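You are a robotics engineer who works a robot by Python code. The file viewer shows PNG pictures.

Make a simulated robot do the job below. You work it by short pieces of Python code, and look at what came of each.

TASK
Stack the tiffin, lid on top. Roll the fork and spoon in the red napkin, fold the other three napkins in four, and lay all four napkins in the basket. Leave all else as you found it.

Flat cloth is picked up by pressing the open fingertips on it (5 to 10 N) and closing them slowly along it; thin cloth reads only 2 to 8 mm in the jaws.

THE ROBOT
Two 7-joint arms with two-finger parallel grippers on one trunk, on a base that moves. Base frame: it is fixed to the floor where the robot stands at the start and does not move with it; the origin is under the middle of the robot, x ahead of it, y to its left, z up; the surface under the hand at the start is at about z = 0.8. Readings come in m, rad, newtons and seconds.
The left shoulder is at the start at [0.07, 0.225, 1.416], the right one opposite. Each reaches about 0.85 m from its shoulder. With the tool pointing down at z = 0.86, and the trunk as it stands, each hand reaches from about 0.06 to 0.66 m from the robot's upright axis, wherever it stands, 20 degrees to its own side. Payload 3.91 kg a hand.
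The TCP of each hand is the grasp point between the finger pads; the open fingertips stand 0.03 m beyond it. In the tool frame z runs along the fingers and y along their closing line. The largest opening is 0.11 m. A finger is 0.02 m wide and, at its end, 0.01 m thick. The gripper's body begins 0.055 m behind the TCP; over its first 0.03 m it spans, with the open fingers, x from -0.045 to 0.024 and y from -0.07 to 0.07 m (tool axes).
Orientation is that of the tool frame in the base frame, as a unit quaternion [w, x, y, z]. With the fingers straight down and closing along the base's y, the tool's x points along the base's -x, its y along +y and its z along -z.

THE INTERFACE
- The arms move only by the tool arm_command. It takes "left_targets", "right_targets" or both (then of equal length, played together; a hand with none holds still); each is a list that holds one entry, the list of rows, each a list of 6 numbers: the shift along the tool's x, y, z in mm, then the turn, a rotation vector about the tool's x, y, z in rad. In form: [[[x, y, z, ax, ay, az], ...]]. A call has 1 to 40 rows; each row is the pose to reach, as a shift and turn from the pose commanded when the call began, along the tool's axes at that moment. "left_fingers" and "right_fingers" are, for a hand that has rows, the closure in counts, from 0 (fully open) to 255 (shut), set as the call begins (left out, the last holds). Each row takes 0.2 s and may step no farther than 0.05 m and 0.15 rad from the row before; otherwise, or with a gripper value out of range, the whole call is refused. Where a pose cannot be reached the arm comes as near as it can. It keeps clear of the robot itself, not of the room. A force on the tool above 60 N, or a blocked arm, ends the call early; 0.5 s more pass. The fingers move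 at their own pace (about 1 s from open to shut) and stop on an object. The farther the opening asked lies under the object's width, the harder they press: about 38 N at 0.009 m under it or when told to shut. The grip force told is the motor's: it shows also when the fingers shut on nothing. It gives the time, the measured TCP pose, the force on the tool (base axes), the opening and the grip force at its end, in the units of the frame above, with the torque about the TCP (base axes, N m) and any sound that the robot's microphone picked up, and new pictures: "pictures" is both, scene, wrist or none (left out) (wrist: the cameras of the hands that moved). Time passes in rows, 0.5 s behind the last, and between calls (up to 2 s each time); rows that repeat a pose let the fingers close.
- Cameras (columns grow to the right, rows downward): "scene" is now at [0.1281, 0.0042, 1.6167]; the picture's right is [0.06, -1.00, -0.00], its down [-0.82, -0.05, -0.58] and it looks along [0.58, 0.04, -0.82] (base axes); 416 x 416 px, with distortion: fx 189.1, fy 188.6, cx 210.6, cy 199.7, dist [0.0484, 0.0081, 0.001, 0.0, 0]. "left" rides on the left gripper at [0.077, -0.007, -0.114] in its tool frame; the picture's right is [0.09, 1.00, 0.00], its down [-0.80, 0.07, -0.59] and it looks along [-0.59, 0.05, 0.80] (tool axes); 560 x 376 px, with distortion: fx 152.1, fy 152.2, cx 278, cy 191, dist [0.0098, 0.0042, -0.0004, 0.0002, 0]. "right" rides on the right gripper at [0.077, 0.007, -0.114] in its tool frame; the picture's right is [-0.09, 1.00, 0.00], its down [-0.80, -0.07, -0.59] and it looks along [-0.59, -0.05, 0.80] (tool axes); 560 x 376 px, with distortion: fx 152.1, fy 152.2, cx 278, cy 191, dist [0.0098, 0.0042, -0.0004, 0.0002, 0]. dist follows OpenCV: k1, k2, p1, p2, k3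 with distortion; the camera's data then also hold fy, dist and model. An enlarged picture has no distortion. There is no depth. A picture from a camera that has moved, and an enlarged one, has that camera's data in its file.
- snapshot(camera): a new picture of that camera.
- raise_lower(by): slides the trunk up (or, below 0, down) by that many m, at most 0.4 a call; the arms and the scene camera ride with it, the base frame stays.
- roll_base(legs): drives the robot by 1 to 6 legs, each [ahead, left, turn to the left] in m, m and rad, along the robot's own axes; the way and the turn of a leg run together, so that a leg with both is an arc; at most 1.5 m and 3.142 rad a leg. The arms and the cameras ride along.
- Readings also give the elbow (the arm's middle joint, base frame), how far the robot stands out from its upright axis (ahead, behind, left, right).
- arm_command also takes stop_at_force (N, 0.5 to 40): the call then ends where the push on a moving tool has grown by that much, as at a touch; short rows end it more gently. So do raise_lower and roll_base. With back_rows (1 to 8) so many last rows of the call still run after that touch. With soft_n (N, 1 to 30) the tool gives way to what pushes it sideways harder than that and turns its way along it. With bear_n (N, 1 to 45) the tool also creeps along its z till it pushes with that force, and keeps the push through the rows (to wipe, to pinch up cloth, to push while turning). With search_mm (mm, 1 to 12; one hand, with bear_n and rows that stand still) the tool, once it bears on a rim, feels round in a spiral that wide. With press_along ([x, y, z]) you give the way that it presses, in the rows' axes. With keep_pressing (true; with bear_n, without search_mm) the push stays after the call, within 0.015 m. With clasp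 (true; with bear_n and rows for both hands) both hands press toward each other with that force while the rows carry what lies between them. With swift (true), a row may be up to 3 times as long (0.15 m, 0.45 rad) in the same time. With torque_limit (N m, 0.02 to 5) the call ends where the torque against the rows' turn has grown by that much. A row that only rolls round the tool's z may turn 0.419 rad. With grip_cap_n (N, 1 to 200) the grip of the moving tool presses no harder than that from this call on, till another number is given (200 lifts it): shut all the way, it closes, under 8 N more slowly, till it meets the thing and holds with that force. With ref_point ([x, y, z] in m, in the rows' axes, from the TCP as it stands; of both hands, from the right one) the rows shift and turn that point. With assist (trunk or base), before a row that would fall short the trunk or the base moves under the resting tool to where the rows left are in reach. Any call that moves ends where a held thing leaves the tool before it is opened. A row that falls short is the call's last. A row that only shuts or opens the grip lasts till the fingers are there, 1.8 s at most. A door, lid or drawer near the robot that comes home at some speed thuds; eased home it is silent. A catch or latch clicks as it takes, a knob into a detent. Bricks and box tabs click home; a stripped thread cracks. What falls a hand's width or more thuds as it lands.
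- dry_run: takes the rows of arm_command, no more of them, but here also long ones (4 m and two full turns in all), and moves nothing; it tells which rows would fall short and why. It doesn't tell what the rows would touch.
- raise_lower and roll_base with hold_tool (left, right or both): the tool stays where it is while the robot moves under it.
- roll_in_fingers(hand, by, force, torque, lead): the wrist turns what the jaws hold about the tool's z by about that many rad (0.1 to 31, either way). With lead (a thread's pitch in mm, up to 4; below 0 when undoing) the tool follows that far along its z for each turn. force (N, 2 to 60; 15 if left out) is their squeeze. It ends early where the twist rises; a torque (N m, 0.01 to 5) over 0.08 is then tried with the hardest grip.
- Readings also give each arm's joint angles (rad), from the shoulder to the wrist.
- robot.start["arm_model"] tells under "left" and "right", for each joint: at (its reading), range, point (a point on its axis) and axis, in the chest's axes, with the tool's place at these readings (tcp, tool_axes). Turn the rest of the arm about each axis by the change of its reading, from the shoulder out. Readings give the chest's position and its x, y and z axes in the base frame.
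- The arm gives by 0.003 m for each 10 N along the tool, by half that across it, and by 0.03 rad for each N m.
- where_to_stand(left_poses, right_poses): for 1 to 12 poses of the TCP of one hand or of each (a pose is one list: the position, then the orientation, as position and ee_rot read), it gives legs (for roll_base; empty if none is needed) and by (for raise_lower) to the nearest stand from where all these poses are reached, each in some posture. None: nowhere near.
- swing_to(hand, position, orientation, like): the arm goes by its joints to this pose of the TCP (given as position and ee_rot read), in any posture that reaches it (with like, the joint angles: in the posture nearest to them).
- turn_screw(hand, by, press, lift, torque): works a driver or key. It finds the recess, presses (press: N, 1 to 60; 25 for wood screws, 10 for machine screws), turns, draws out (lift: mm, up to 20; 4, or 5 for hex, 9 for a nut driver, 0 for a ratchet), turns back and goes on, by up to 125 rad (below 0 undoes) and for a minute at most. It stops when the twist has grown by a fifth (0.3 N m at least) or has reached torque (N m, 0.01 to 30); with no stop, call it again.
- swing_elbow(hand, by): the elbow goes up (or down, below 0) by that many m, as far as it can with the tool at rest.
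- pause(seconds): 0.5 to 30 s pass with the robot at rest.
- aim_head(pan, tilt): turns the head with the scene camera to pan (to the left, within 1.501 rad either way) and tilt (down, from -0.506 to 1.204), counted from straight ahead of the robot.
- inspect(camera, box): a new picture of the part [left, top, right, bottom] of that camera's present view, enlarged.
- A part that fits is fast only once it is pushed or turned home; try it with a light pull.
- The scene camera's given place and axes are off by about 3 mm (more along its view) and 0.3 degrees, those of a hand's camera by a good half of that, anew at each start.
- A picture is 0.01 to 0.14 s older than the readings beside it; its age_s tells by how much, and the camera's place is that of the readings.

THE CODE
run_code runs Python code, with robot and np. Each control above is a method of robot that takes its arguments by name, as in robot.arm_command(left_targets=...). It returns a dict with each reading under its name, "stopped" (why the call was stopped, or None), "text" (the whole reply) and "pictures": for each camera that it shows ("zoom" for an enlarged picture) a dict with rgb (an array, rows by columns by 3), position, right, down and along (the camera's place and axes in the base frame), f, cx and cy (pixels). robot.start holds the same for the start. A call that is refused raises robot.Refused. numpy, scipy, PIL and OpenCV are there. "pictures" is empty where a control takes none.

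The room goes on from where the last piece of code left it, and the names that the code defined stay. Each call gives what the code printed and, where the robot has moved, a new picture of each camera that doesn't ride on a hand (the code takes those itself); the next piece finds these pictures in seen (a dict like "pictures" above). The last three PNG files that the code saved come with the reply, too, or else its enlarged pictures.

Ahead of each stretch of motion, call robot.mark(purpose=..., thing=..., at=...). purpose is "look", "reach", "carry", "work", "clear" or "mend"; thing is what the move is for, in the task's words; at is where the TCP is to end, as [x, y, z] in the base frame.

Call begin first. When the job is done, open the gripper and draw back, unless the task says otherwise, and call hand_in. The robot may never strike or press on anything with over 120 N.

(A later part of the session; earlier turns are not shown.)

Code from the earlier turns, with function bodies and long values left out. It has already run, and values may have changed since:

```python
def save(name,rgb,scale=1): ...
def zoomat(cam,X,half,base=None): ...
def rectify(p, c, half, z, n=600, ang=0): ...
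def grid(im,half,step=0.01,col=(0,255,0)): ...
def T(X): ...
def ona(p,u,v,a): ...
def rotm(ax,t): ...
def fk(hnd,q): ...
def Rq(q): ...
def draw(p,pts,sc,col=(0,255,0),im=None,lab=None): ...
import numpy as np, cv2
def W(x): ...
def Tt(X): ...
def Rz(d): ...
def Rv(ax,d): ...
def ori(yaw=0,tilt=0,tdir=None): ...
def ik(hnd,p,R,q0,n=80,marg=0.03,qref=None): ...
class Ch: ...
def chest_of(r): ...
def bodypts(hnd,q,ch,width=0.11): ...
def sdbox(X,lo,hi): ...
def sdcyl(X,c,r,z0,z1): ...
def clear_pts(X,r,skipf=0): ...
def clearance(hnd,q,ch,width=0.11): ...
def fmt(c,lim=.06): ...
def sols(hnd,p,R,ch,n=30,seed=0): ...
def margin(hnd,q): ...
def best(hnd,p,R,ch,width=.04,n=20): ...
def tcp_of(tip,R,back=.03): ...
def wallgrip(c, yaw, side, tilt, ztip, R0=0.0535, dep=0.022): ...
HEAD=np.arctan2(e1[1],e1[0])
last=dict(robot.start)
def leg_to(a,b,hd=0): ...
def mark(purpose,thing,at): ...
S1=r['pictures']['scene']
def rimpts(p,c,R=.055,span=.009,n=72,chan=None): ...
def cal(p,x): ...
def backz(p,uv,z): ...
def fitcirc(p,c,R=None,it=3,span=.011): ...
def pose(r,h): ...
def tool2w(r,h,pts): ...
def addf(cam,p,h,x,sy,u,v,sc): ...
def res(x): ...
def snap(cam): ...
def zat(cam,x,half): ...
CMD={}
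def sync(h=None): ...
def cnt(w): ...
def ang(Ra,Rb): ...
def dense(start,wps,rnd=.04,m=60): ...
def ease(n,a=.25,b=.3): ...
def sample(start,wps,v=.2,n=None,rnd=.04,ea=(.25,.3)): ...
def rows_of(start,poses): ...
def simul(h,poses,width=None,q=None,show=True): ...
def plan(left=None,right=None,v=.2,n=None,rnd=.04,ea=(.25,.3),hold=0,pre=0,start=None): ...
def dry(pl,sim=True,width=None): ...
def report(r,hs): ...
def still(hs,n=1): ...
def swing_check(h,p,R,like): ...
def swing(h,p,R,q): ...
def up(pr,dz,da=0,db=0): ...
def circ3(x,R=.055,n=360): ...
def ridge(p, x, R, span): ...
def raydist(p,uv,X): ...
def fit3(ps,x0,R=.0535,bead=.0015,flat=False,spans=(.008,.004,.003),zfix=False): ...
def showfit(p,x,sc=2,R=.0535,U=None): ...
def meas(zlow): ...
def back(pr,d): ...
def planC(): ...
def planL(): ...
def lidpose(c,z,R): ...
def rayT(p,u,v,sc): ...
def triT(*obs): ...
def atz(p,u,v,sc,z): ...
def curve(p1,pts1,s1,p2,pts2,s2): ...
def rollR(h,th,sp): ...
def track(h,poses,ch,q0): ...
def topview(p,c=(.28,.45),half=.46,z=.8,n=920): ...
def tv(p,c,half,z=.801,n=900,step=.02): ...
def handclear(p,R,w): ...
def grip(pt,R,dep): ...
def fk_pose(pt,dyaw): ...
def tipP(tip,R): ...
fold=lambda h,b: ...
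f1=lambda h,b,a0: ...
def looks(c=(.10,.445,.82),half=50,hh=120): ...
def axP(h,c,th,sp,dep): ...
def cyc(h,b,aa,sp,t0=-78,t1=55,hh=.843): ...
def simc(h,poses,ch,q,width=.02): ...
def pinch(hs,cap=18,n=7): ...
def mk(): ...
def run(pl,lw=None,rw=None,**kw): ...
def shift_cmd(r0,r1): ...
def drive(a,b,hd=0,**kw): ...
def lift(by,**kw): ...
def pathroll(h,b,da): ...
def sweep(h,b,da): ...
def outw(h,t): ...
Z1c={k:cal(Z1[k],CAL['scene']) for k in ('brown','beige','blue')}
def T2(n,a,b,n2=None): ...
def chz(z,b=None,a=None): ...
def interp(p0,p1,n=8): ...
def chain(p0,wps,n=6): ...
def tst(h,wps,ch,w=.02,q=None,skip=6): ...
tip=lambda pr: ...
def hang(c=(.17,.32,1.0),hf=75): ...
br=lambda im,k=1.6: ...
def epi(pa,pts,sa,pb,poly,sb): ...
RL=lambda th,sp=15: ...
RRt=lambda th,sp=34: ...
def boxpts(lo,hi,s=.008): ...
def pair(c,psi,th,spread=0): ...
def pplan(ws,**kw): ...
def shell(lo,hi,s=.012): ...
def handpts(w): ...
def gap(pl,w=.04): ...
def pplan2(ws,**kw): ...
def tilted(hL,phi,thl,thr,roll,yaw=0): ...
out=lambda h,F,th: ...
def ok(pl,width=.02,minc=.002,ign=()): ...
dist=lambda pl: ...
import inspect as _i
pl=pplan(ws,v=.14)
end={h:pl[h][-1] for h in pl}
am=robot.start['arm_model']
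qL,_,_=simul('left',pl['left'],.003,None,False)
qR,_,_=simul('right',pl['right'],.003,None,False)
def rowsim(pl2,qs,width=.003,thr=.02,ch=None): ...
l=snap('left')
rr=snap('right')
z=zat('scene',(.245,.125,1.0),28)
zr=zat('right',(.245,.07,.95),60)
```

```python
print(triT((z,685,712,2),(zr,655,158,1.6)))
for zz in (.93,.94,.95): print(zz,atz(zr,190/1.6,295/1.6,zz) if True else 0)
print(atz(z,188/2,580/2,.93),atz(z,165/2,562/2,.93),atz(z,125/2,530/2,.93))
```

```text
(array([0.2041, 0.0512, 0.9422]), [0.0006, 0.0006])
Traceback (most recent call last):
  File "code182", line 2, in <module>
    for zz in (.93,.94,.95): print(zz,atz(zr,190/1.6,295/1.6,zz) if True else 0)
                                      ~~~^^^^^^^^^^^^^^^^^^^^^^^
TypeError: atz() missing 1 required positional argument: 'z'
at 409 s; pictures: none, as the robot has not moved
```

```python
ws2=[((.33,.124,1.047),90,-30,-30),((.42,.124,1.003),90,-52,-55),((.50,.124,.972),90,-60,-63),((.552,.124,.947),90,-62,-65)]
pl=pplan2(ws2,v=.13); print(len(pl['left']))
if ok(pl,.003,.006):
    r=run(pl)
    l=snap('left'); rr=snap('right'); save('l.png',l['rgb'],2); save('r.png',rr['rgb'],2)
    z=zat('scene',(.53,.125,.89),28); save('z.png',z['rgb'],2)
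```

```text
23
 sim left 23 rows err 0.0001 margin 0.34 {'shelf': 0.041, 'wall': 0.041, 'basket': 0.043} q [ 1.17 -0.03 -2.07  0.37  0.13  0.03 -2.64]
 sim right 23 rows err 0.0002 margin 0.25 {'wall': 0.041, 'basket': 0.043} q [ 1.29  0.17 -2.19  0.72  0.07 -0.34  0.58]
 dry: every row is in reach
 gap 0.031
left tcp [0.529  0.1772 0.9572] tip [0.553  0.1644 0.9445] err mm [ 2.4 -1.7 -3.1] 0.004 rad F [-2.5 -2.5  0.1] M [-0.   -0.13  0.32] w 0.0023 gf 22.3 q [ 1.18 -0.01 -2.08  0.41  0.13  0.01 -2.63]
right tcp [0.5272 0.0745 0.9585] tip [0.5538 0.0797 0.9457] err mm [ 0.4 -2.2 -0.6] 0.008 rad F [2.7 2.1 2.1] M [-0.11  0.75 -0.23] w 0.002 gf 22.6 q [ 1.28  0.21 -2.13  0.77  0.07 -0.36  0.52]
t 415.1 chest z 1.3404 stopped: None left joints allow a turn about the tool's z of: [0.873, -5.585] right joints allow a turn about the tool's z of: [4.712, -3.84]
at 415 s; pictures: scene, l.png, r.png, z.png
```

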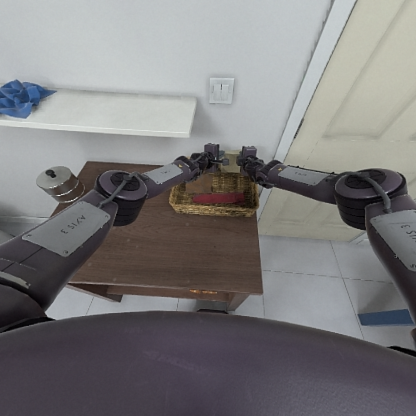

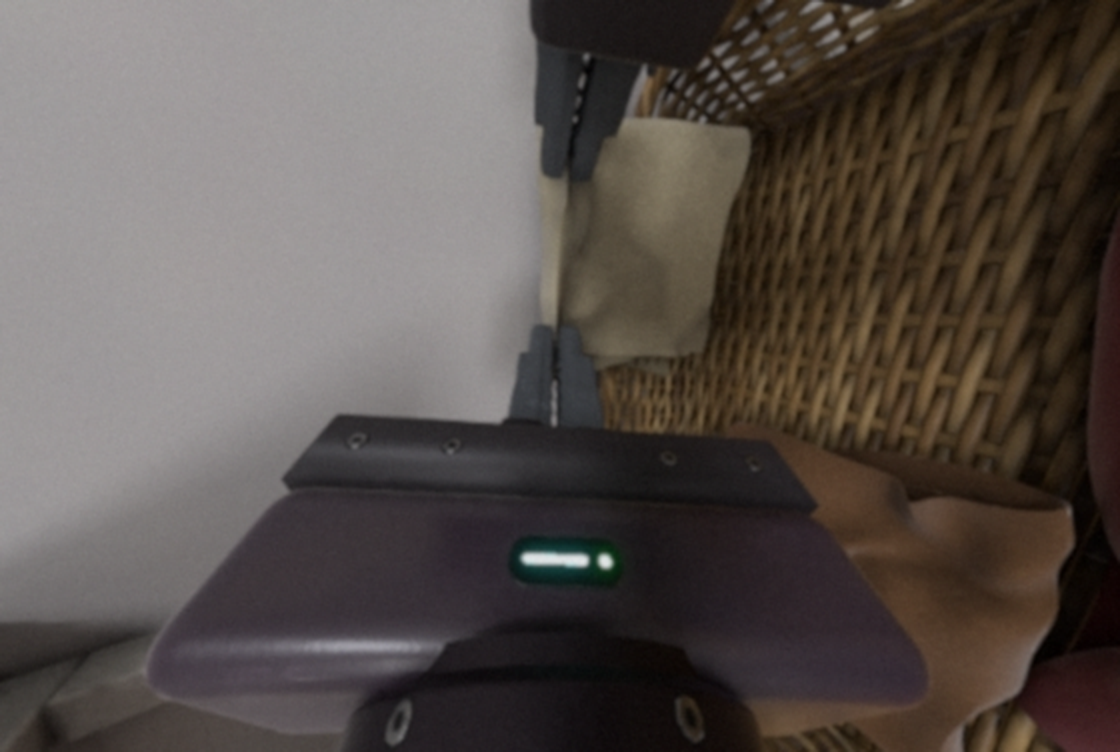

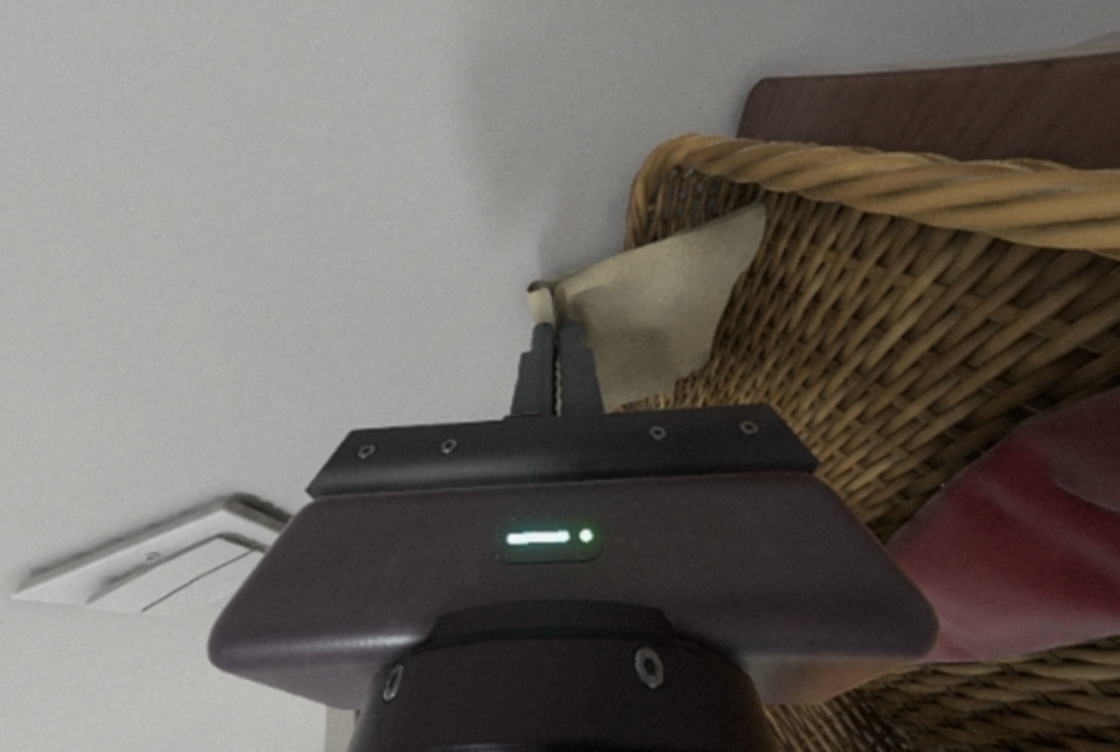

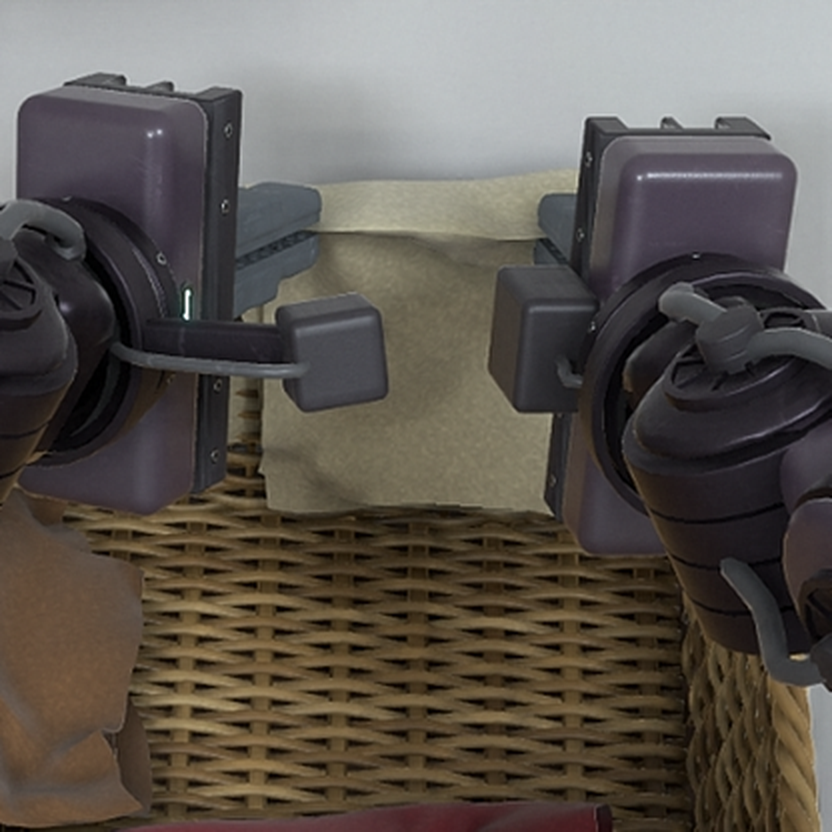

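```python
print('R corner',triT((l,748,130,2),(rr,765,205,2)))
print('L corner',triT((l,703,352,2),(z,268,508,2)))
print('mid',triT((l,720,260,2),(z,430,510,2)), triT((rr,715,345,2),(z,430,510,2)))
for h in CMD: print(h,tip(CMD[h]))
```

```text
R corner (array([0.5386, 0.0358, 0.8338]), [0.0005, 0.0005])
L corner (array([0.5499, 0.1666, 0.8183]), [0.0004, 0.0004])
mid (array([0.5348, 0.1103, 0.8392]), [0.0021, 0.0021]) (array([0.5296, 0.1127, 0.8443]), [0.0011, 0.0011])
left [0.5521 0.1651 0.9459]
right [0.5534 0.0819 0.9463]
at 415 s; pictures: none, as the robot has not moved
```

```python
ws2=[((.536,.127,.925),90,-58,-61),((.492,.129,.902),90,-48,-50),((.454,.129,.867),90,-37,-38),((.429,.129,.830),90,-28,-28)]
pl=pplan2(ws2,v=.075,rnd=.02); print(len(pl['left']))
if ok(pl,.016,.004):
    r=run(pl)
    l=snap('left'); rr=snap('right'); save('l.png',l['rgb'],2); save('r.png',rr['rgb'],2)
    z=zat('scene',(.48,.125,.83),28); save('z.png',z['rgb'],2)
```

```text
19
 sim left 19 rows err 0.0002 margin 0.34 {'table': 0.02, 'shelf': 0.055, 'wall': 0.04, 'basket': 0.012} q [ 1.2   0.08 -2.04  0.65 -0.31  0.17 -2.44]
 sim right 19 rows err 0.0002 margin 0.44 {'table': 0.019, 'wall': 0.041, 'basket': 0.011} q [ 1.26  0.19 -2.01  0.78 -0.52 -0.06  0.66]
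 dry: every row is in reach
 gap 0.031
left tcp [0.4135 0.1842 0.8552] tip [0.4264 0.1713 0.8314] err mm [-1.8  0.4 -0.1] 0.006 rad F [ 0.  -0.4 -1.5] M [-0.32 -0.31 -0.05] w 0.0022 gf 22.5 q [ 1.22  0.12 -2.05  0.71 -0.3   0.14 -2.44]
right tcp [0.416  0.0809 0.8543] tip [0.4297 0.0861 0.8281] err mm [-0.1 -0.8 -0.5] 0.005 rad F [2.1 0.8 2.3] M [0.14 0.45 0.07] w 0.002 gf 23.0 q [ 1.26  0.22 -2.    0.83 -0.52 -0.09  0.66]
t 420.2 chest z 1.3398 stopped: None left joints allow a turn about the tool's z of: [1.047, -5.236] right joints allow a turn about the tool's z of: [4.538, -4.014]
at 420 s; pictures: scene, l.png, r.png, z.png
```

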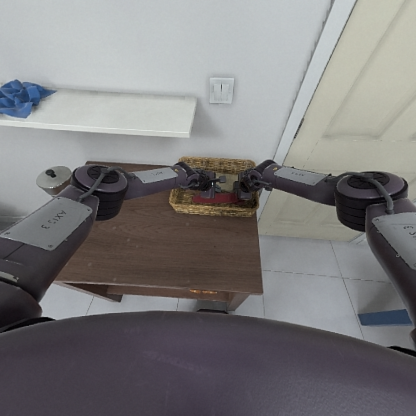

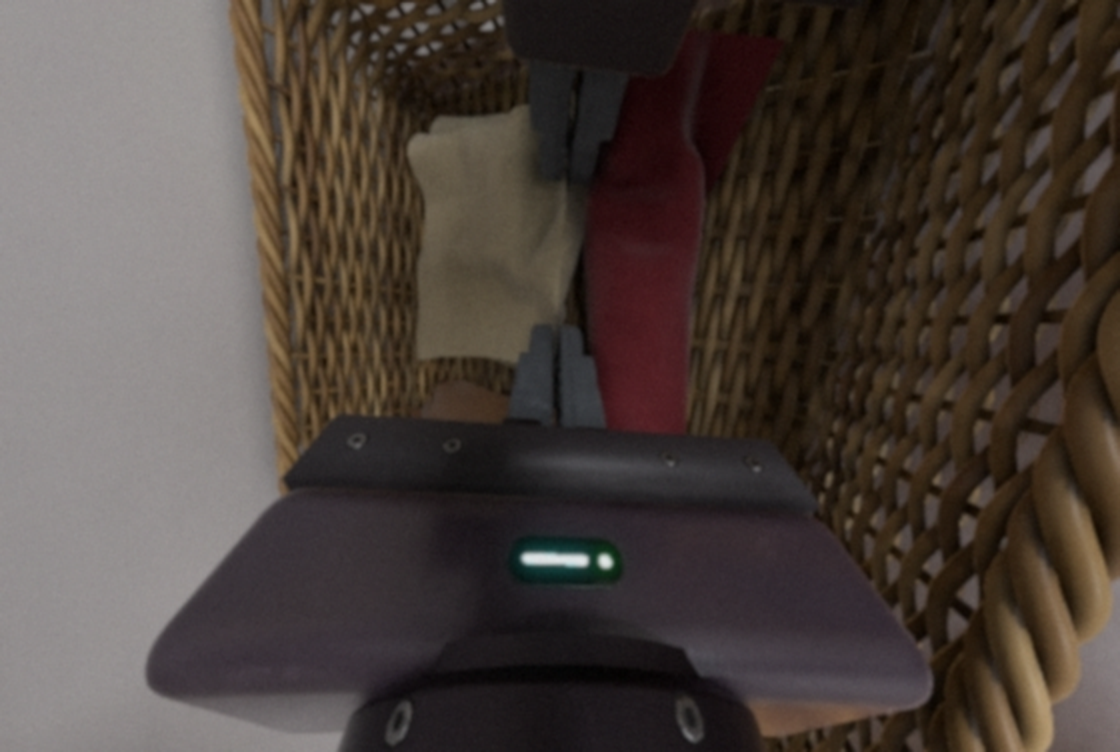

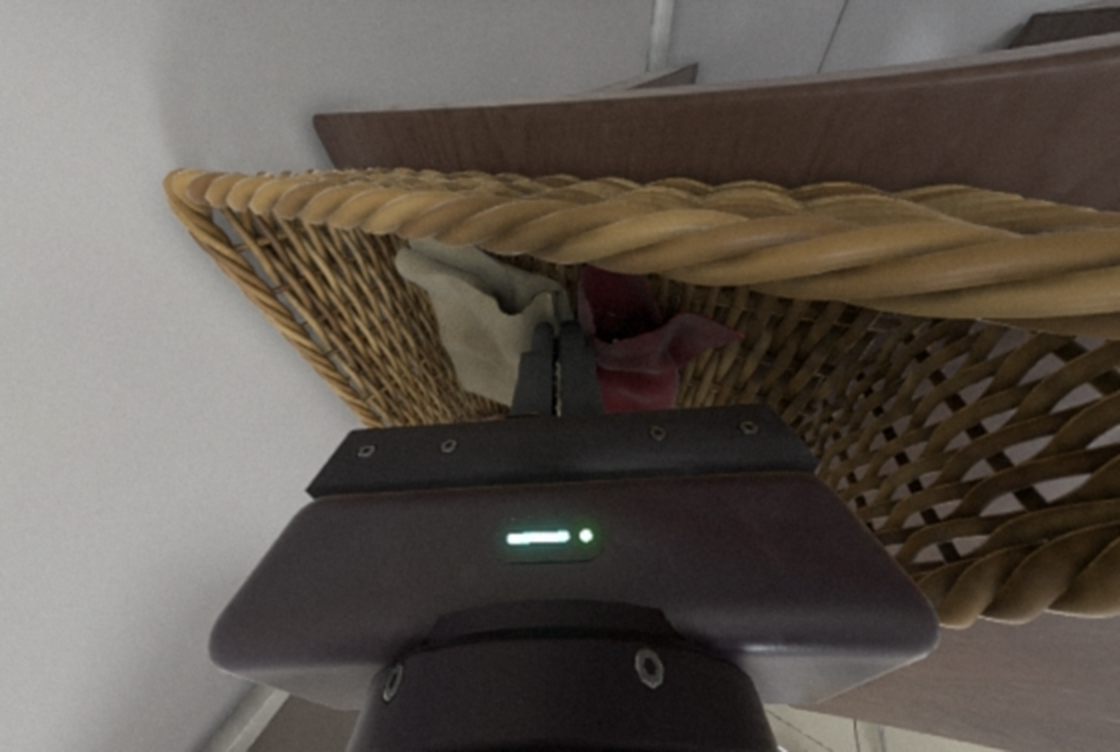

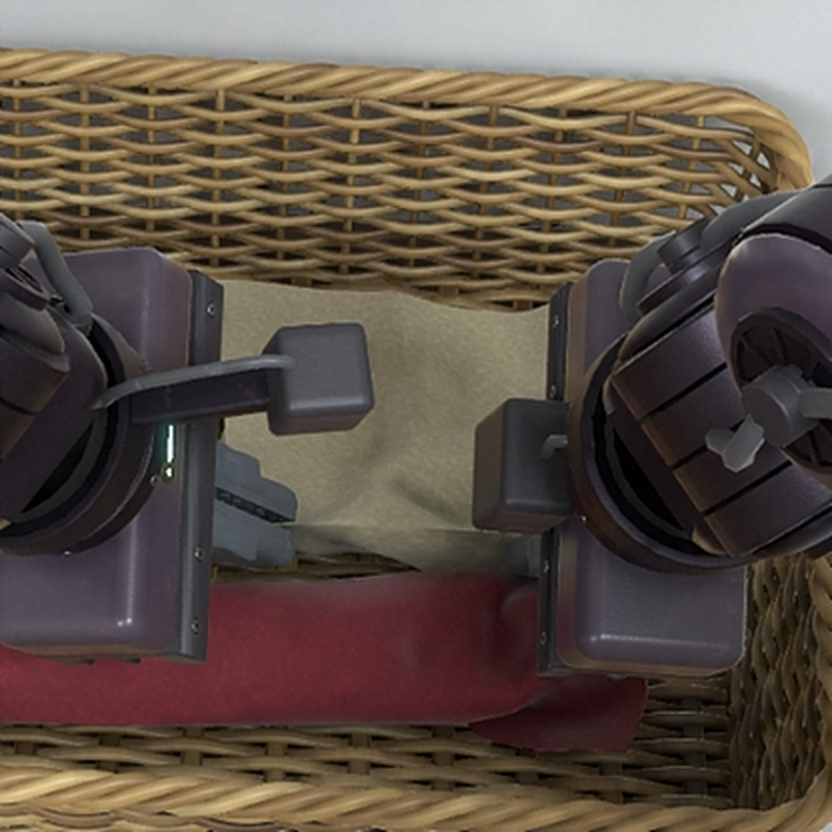

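```python
mark('clear','beige napkin',(.34,.2,1.0))
run(still(['left','right'],4),lw=.016,rw=.016)
ws2=[((.421,.129,.852),90,-26,-26),((.395,.131,.93),90,-22,-22),((.34,.15,.99),90,-18,-18)]
pl=pplan2(ws2,v=.12,rnd=.03); print(len(pl['left']))
if ok(pl,.016,.004):
    r=run(pl)
    l=snap('left'); rr=snap('right'); save('l.png',l['rgb'],2); save('r.png',rr['rgb'],2)
    z=zat('scene',(.48,.19,.83),38); save('z.png',z['rgb'],2)
```

```text
left tcp [0.4136 0.1847 0.8559] tip [0.4265 0.1718 0.832 ] err mm [-0.6  0.6  0.7] 0.003 rad F [ 0.6 -0.9 -1. ] M [-0.08 -0.15  0.02] w 0.0162 gf 0.0 q [ 1.22  0.12 -2.05  0.72 -0.3   0.14 -2.44]
right tcp [0.4157 0.0809 0.8541] tip [0.4294 0.086  0.8279] err mm [-0.4 -0.9 -0.7] 0.002 rad F [ 2.1 -0.   2.4] M [0.14 0.45 0.06] w 0.0159 gf 0.0 q [ 1.26  0.22 -2.    0.83 -0.52 -0.09  0.66]
t 421.6 chest z 1.3398 stopped: None left joints allow a turn about the tool's z of: [1.047, -5.236] right joints allow a turn about the tool's z of: [4.538, -4.014]
11
 sim left 11 rows err 0.0002 margin 0.51 {'table': 0.028, 'shelf': 0.024, 'basket': 0.02} q [ 1.59  0.5  -1.93  1.47 -0.69  0.05 -2.2 ]
 sim right 11 rows err 0.0001 margin 0.47 {'table': 0.027, 'basket': 0.019} q [ 1.59  0.45 -1.84  1.43 -1.   -0.11  0.95]
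 dry: every row is in reach
 gap 0.031
left tcp [0.3307 0.2059 1.0182] tip [0.3392 0.1932 0.9924] err mm [-0.2  1.1  0.9] 0.002 rad F [-1.1 -0.  -1.6] M [-0.26 -0.18 -0.02] w 0.0162 gf 0.0 q [ 1.6   0.51 -1.93  1.49 -0.69  0.04 -2.19]
right tcp [0.3314 0.1028 1.0168] tip [0.3403 0.1079 0.9886] err mm [-0.2  0.   0.1] 0.004 rad F [ 2.  -1.6 -0.8] M [0.35 0.28 0.17] w 0.0159 gf 0.1 q [ 1.6   0.46 -1.85  1.46 -0.99 -0.11  0.97]
t 424.4 chest z 1.3418 stopped: None left joints allow a turn about the tool's z of: [1.222, -5.934] right joints allow a turn about the tool's z of: [2.269, -4.363]
at 424 s; pictures: scene, l.png, r.png, z.png
```

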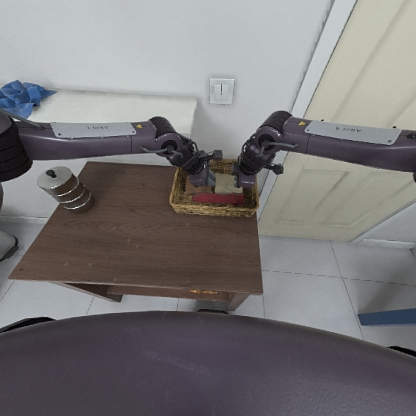

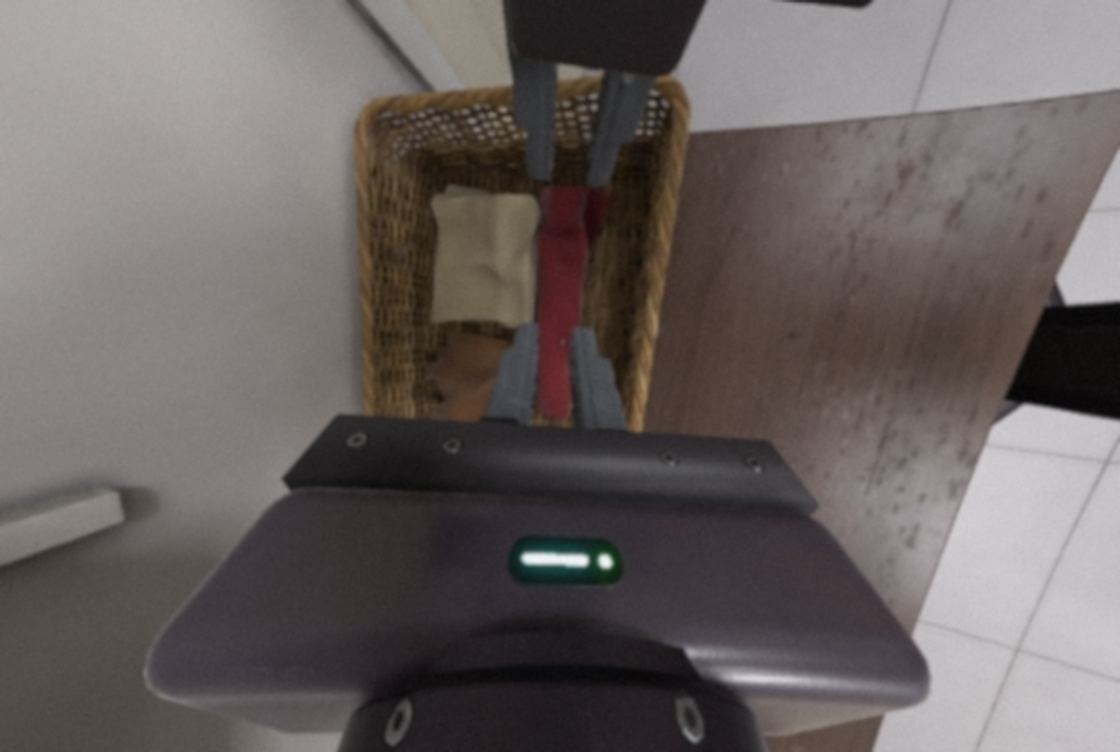

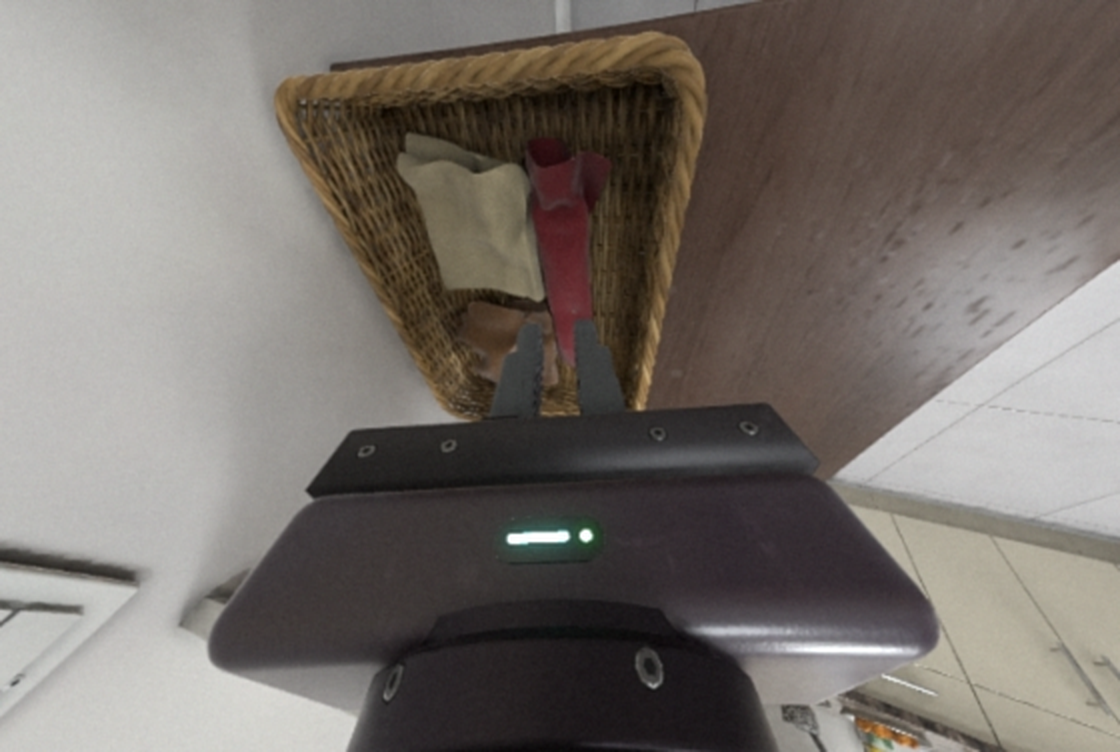

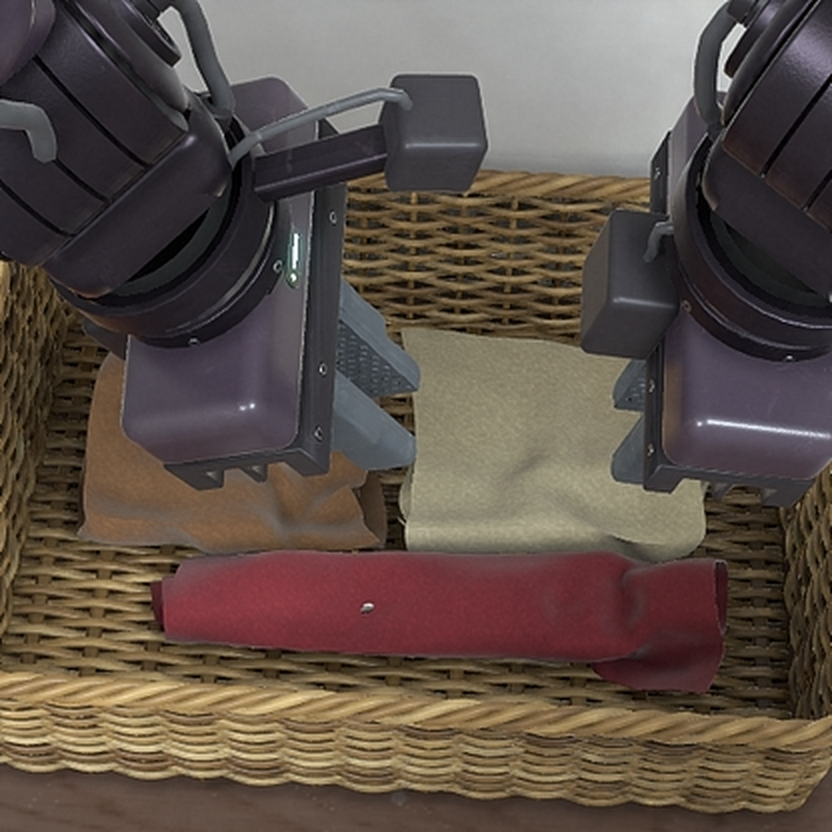

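```python
z=zat('scene',(.385,.2,.83),14); save('z.png',z['rgb'],2)
zr=zat('right',(.48,.27,.82),40); save('zr.png',br(zr['rgb'],1.5),1.8)
zl=zat('left',(.48,.22,.82),50); save('zl.png',br(zl['rgb'],1.6),1.8)
```

```text
at 424 s; pictures: z.png, zr.png, zl.png
```

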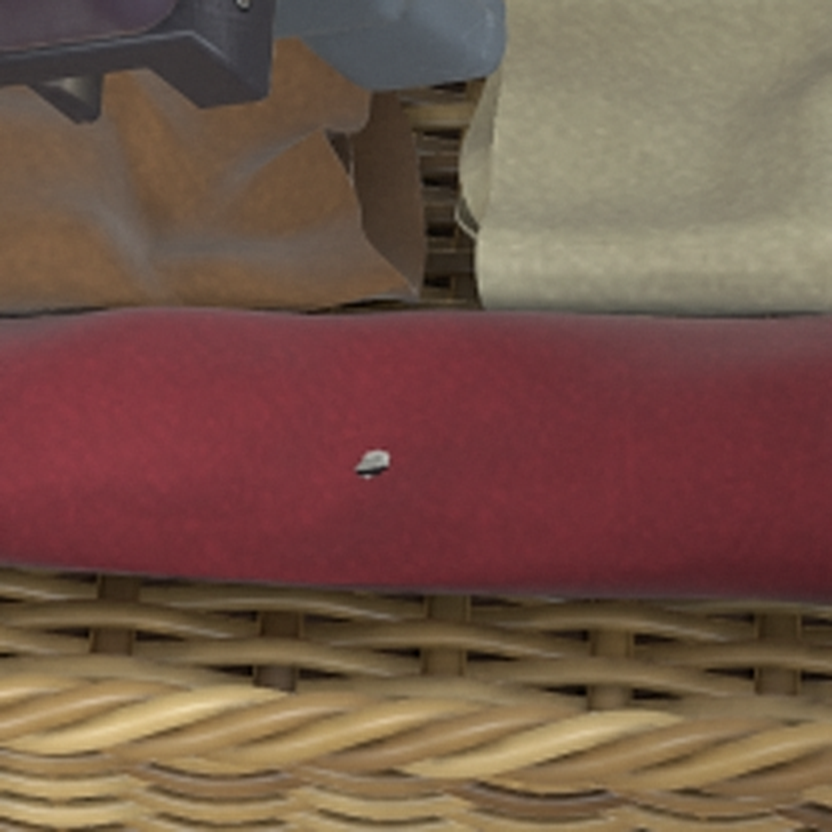

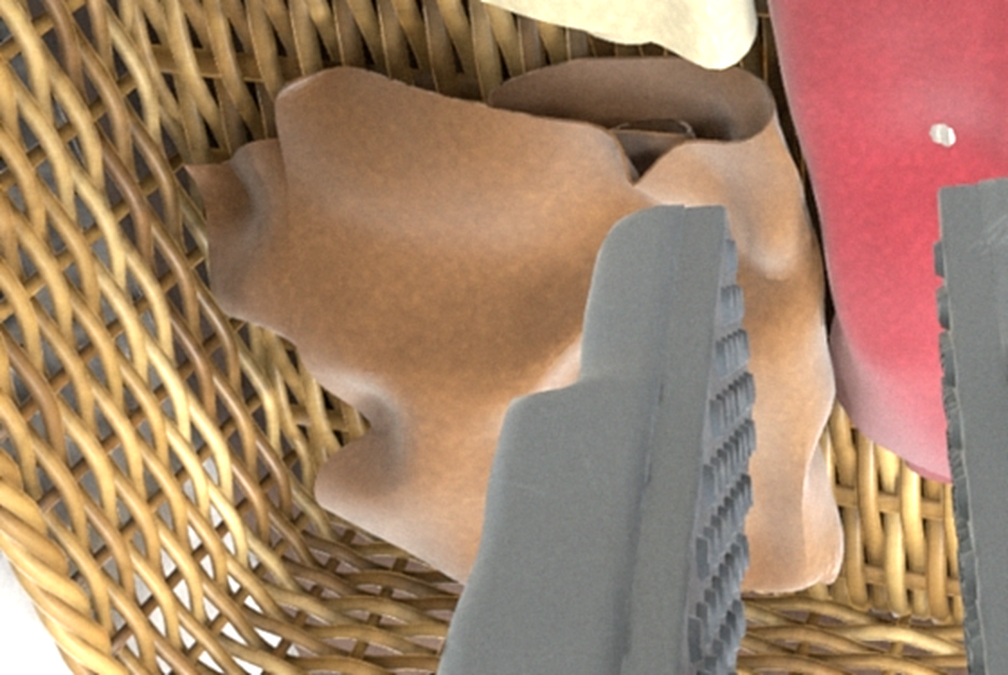

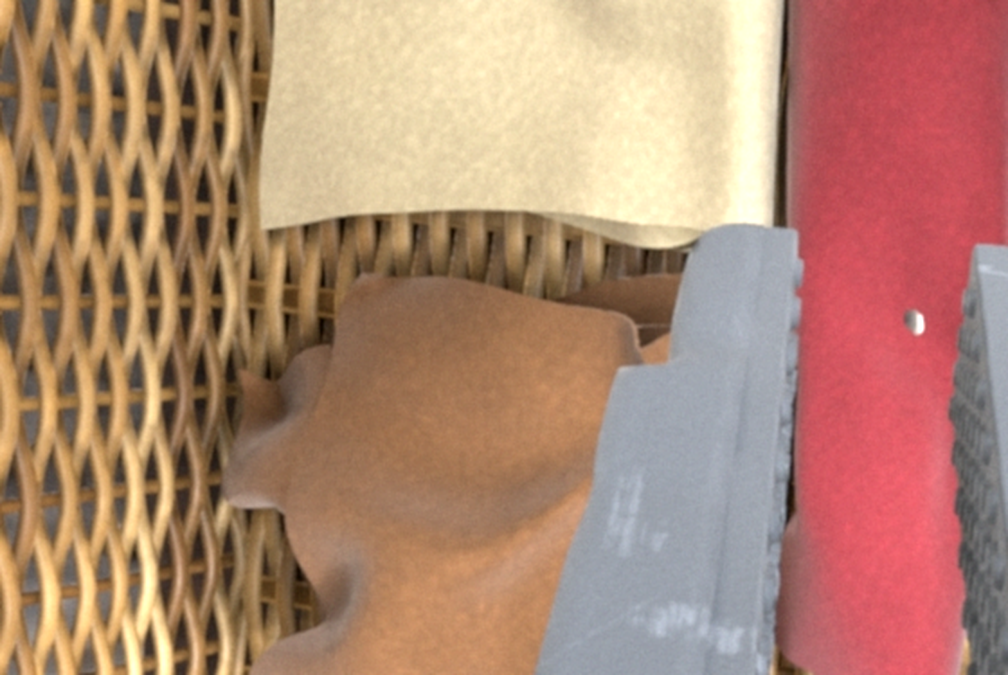

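```python
zb=Z1c['blue']; print(zb['rgb'].shape, Tt(zb['position']))
save('zb.png',br(zb['rgb'],1.2),2)
save('tb.png',br(tv(zb,(.48,.87),.14,1.172),1.2),1)
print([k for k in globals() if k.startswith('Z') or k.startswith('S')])
print(last['head pan, tilt'])
```

```text
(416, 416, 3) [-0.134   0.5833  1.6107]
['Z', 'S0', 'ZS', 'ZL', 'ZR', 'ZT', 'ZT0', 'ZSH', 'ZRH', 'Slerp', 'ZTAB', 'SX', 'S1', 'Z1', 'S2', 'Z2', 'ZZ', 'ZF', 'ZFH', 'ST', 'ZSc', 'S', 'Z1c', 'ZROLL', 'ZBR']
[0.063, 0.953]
at 424 s; pictures: zb.png, tb.png
```

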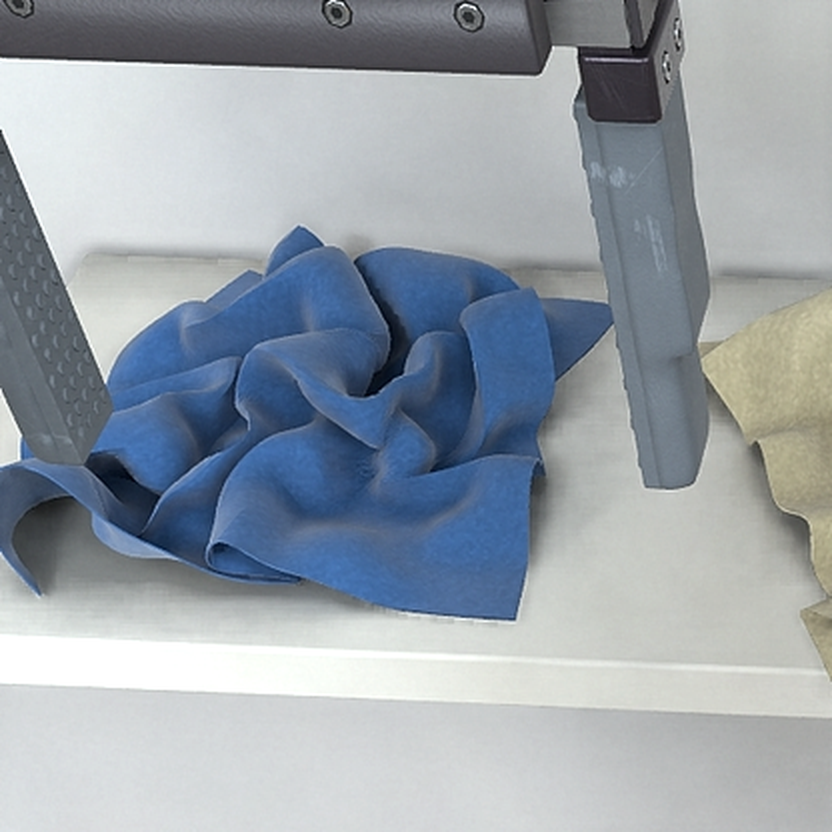

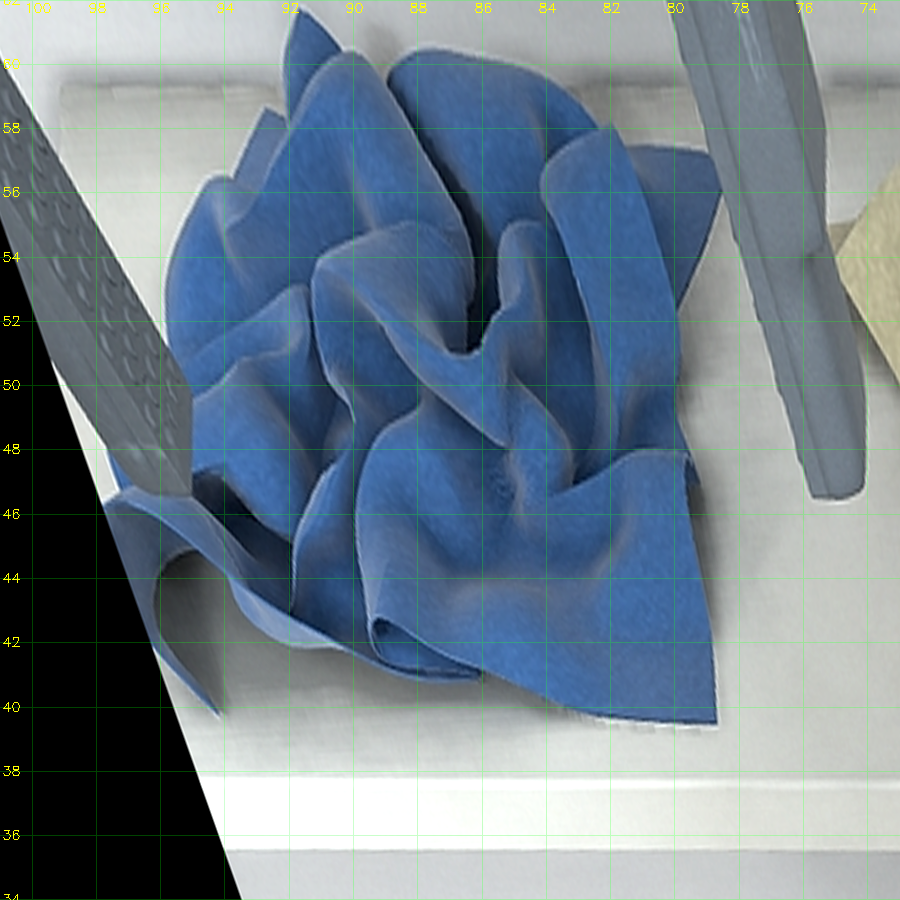

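```python
print(Tt([0,0,0]), HEAD)
s=snap('scene')
save('f1.png',tv(s,(-.1,.9),.8,0.0,step=.2),1)
for k in ['S0','S1','S2','SX','ST','S']:
    v=globals()[k]; print(k,type(v), Tt(v['position']) if isinstance(v,dict) and 'position' in v else (list(v.keys()) if isinstance(v,dict) else ''))
save('f2.png',S1['rgb'] if 'rgb' in S1 else S1['scene']['rgb'],2)
```

```text
[-0.3463  0.249   0.    ] -0.2849072955178409
S0 <class 'dict'> [-0.2245  0.289   1.6167]
S1 <class 'dict'> [-0.1374  0.5858  1.6166]
S2 <class 'dict'> [-0.1397  0.5843  1.4262]
SX <class 'numpy.ndarray'> 
ST <class 'numpy.ndarray'> 
S <class 'list'>
at 424 s; pictures: f1.png, f2.png
```

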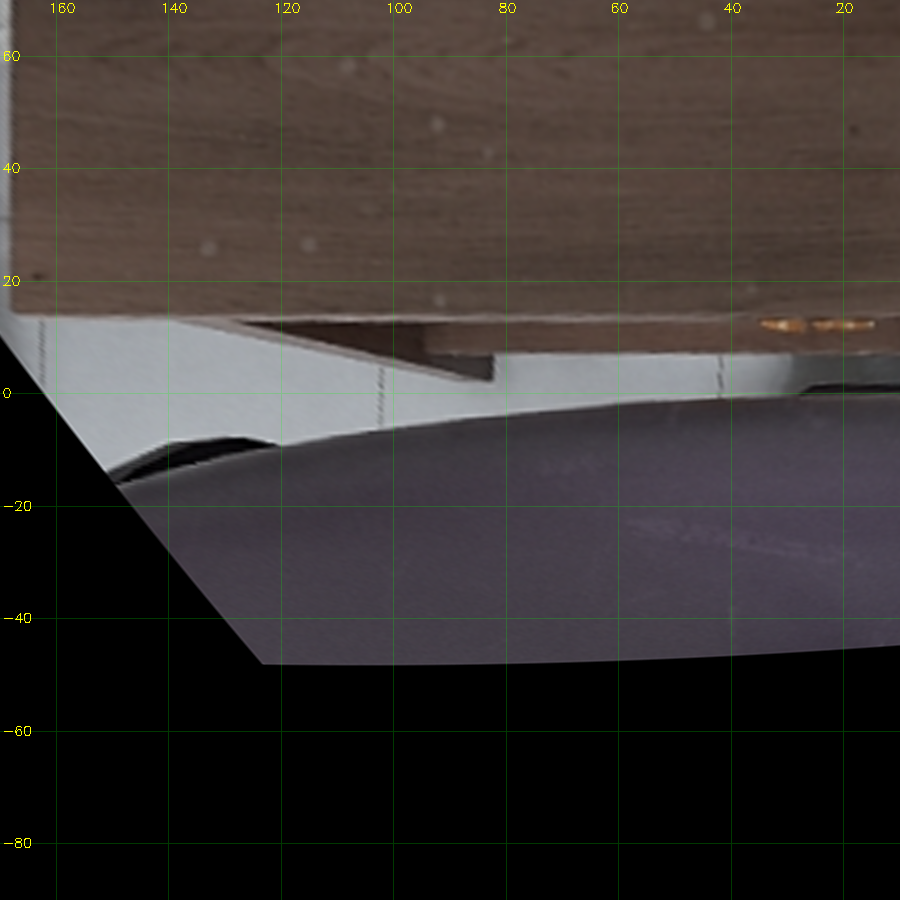

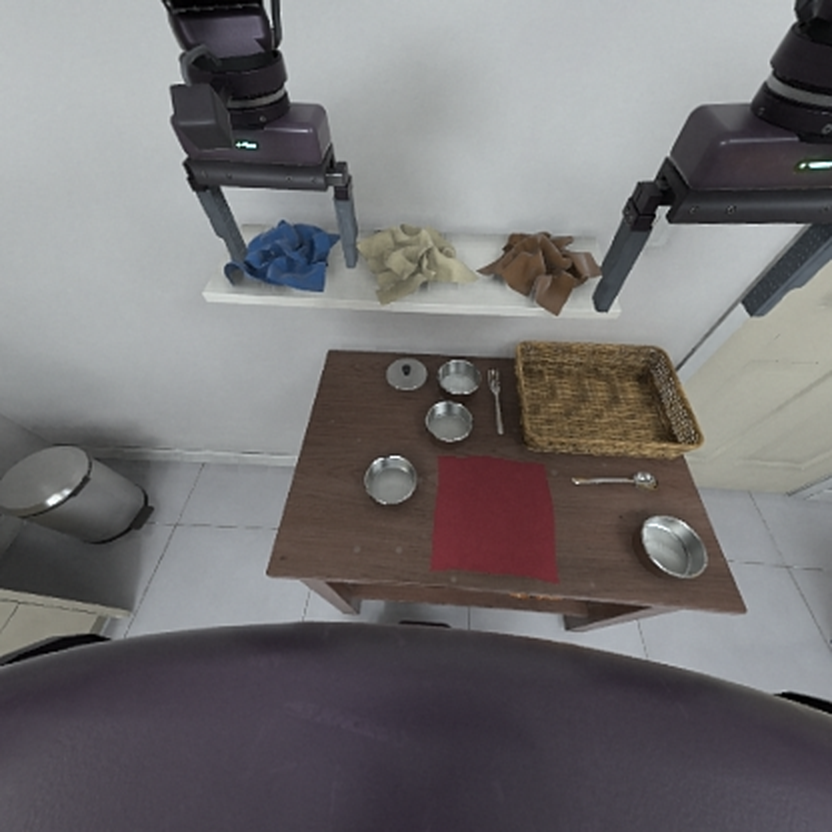

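```python
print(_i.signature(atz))
rr=snap('right')
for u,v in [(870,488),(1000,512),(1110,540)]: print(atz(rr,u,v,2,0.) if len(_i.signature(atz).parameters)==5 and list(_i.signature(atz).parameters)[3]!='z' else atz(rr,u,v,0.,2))
save('f1.png',tv(rr,(-.1,1.1),.9,0.0,step=.2),1)
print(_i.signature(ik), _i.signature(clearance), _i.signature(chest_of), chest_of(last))
```

```text
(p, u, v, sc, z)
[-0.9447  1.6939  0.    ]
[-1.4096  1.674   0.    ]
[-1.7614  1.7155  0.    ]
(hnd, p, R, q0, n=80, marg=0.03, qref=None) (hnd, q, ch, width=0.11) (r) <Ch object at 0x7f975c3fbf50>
at 424 s; pictures: f1.png
```

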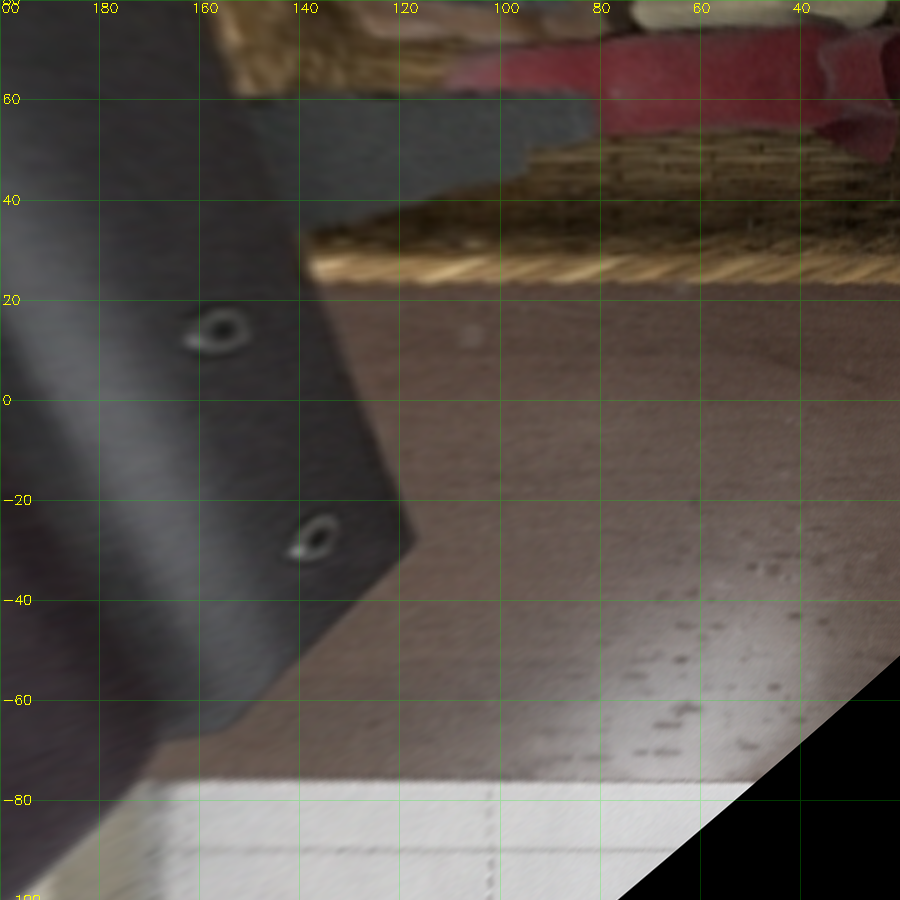

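```python
BB=.85; db=.167-BB
def Lblue(tilt=50,spl=15,yaw=180): return Rz(yaw-180)@Rv([1,0,0],-spl)@ori(180,tilt,0)
print(Lblue()[:,2],Lblue()[:,0],Lblue()[:,1], ori(180,22,0)[:,2],ori(180,22,0)[:,0])
preL=tipP((.31,.965+db,1.26),Lblue(48,12)); preR=tipP((.32,.775+db,1.26),ori(180,22,0))
midL=tipP((.29,.25,1.10),Rv([1,0,0],-18)@ori(135,28,0)); midR=tipP((.29,.085,1.10),ori(135,20,10))
pl=plan(left=[midL,preL],right=[midR,preR],v=.16); print(len(pl['left'])); print(ok(pl,.04,.02))
gL=tipP((.41,.955+db,1.18),Lblue(50,15)); gR=tipP((.405,.805+db,1.1755),ori(180,22,0))
pl2=plan(left=[gL],right=[gR],start={h:pl[h][-1] for h in pl})
for h in pl: simul(h,pl[h]+pl2[h],.03,None,True)
print(gap(pl2,.03))
```

```text
[ 0.766  -0.1664 -0.6209] [0.6428 0.1983 0.7399] [-0.     -0.9659  0.2588] [ 0.3746  0.     -0.9272] [ 0.9272 -0.      0.3746]
23
 sim left 23 rows err 0.0002 margin 0.15 {'shelf': 0.034} q [ 1.91  0.8  -1.51  2.06 -1.31 -0.4  -0.26]
 sim right 23 rows err 0.0002 margin 0.11 {} q [ 2.25  0.36 -1.9   1.53 -1.36  0.28 -0.41]
 dry: every row is in reach
 gap 0.033
True
 sim left 28 rows err 0.0002 margin 0.15 {'shelf': -0.002} q [ 1.7   0.71 -1.63  1.74 -0.9  -0.52 -0.59]
 sim right 28 rows err 0.0002 margin 0.11 {} q [ 2.03  0.13 -2.03  1.14 -1.19  0.25 -0.53]
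[0.088 0.078 0.068 0.058 0.054]
at 424 s; pictures: scene
```

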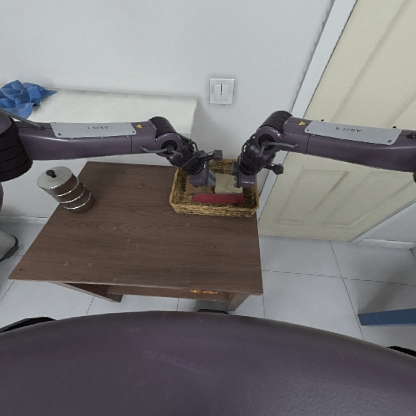

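```python
mark('reach','blue napkin',(.405,.805,1.2))
r=run(pl,lw=.036,rw=.026)
l=snap('left'); rr=snap('right')
ZB2={'scene':zat('scene',(.47,.2,.82),36),'brown':zat('scene',(.48,.27,.82),18),'right':zat('right',(.47,.2,.82),55),'left':zat('left',(.47,.22,.82),55)}
save('z.png',ZB2['scene']['rgb'],2); save('zr.png',br(ZB2['right']['rgb'],1.3),1.8); save('zl.png',br(ZB2['left']['rgb'],1.3),1.8)
```

```text
left tcp [0.2875 0.2855 1.2795] tip [0.3097 0.2813 1.2598] err mm [-0.2 -0.7 -0.1] 0.003 rad F [-1.9 -0.2  1.1] M [-0.03 -0.15  0.11] w 0.0362 gf 0.0 q [ 1.98  0.8  -1.58  2.07 -1.28 -0.37 -0.23]
right tcp [0.3081 0.0908 1.2866] tip [0.3193 0.091  1.2588] err mm [-0.6 -1.2 -1.2] 0.008 rad F [0.9 1.1 1.4] M [-0.02  0.33  0.03] w 0.026 gf 0.1 q [ 2.35  0.34 -2.04  1.58 -1.24  0.38 -0.35]
t 430.2 chest z 1.3404 stopped: None left joints allow a turn about the tool's z of: [2.793, -3.316] right joints allow a turn about the tool's z of: [3.316, -2.967]
at 430 s; pictures: scene, z.png, zr.png, zl.png
```

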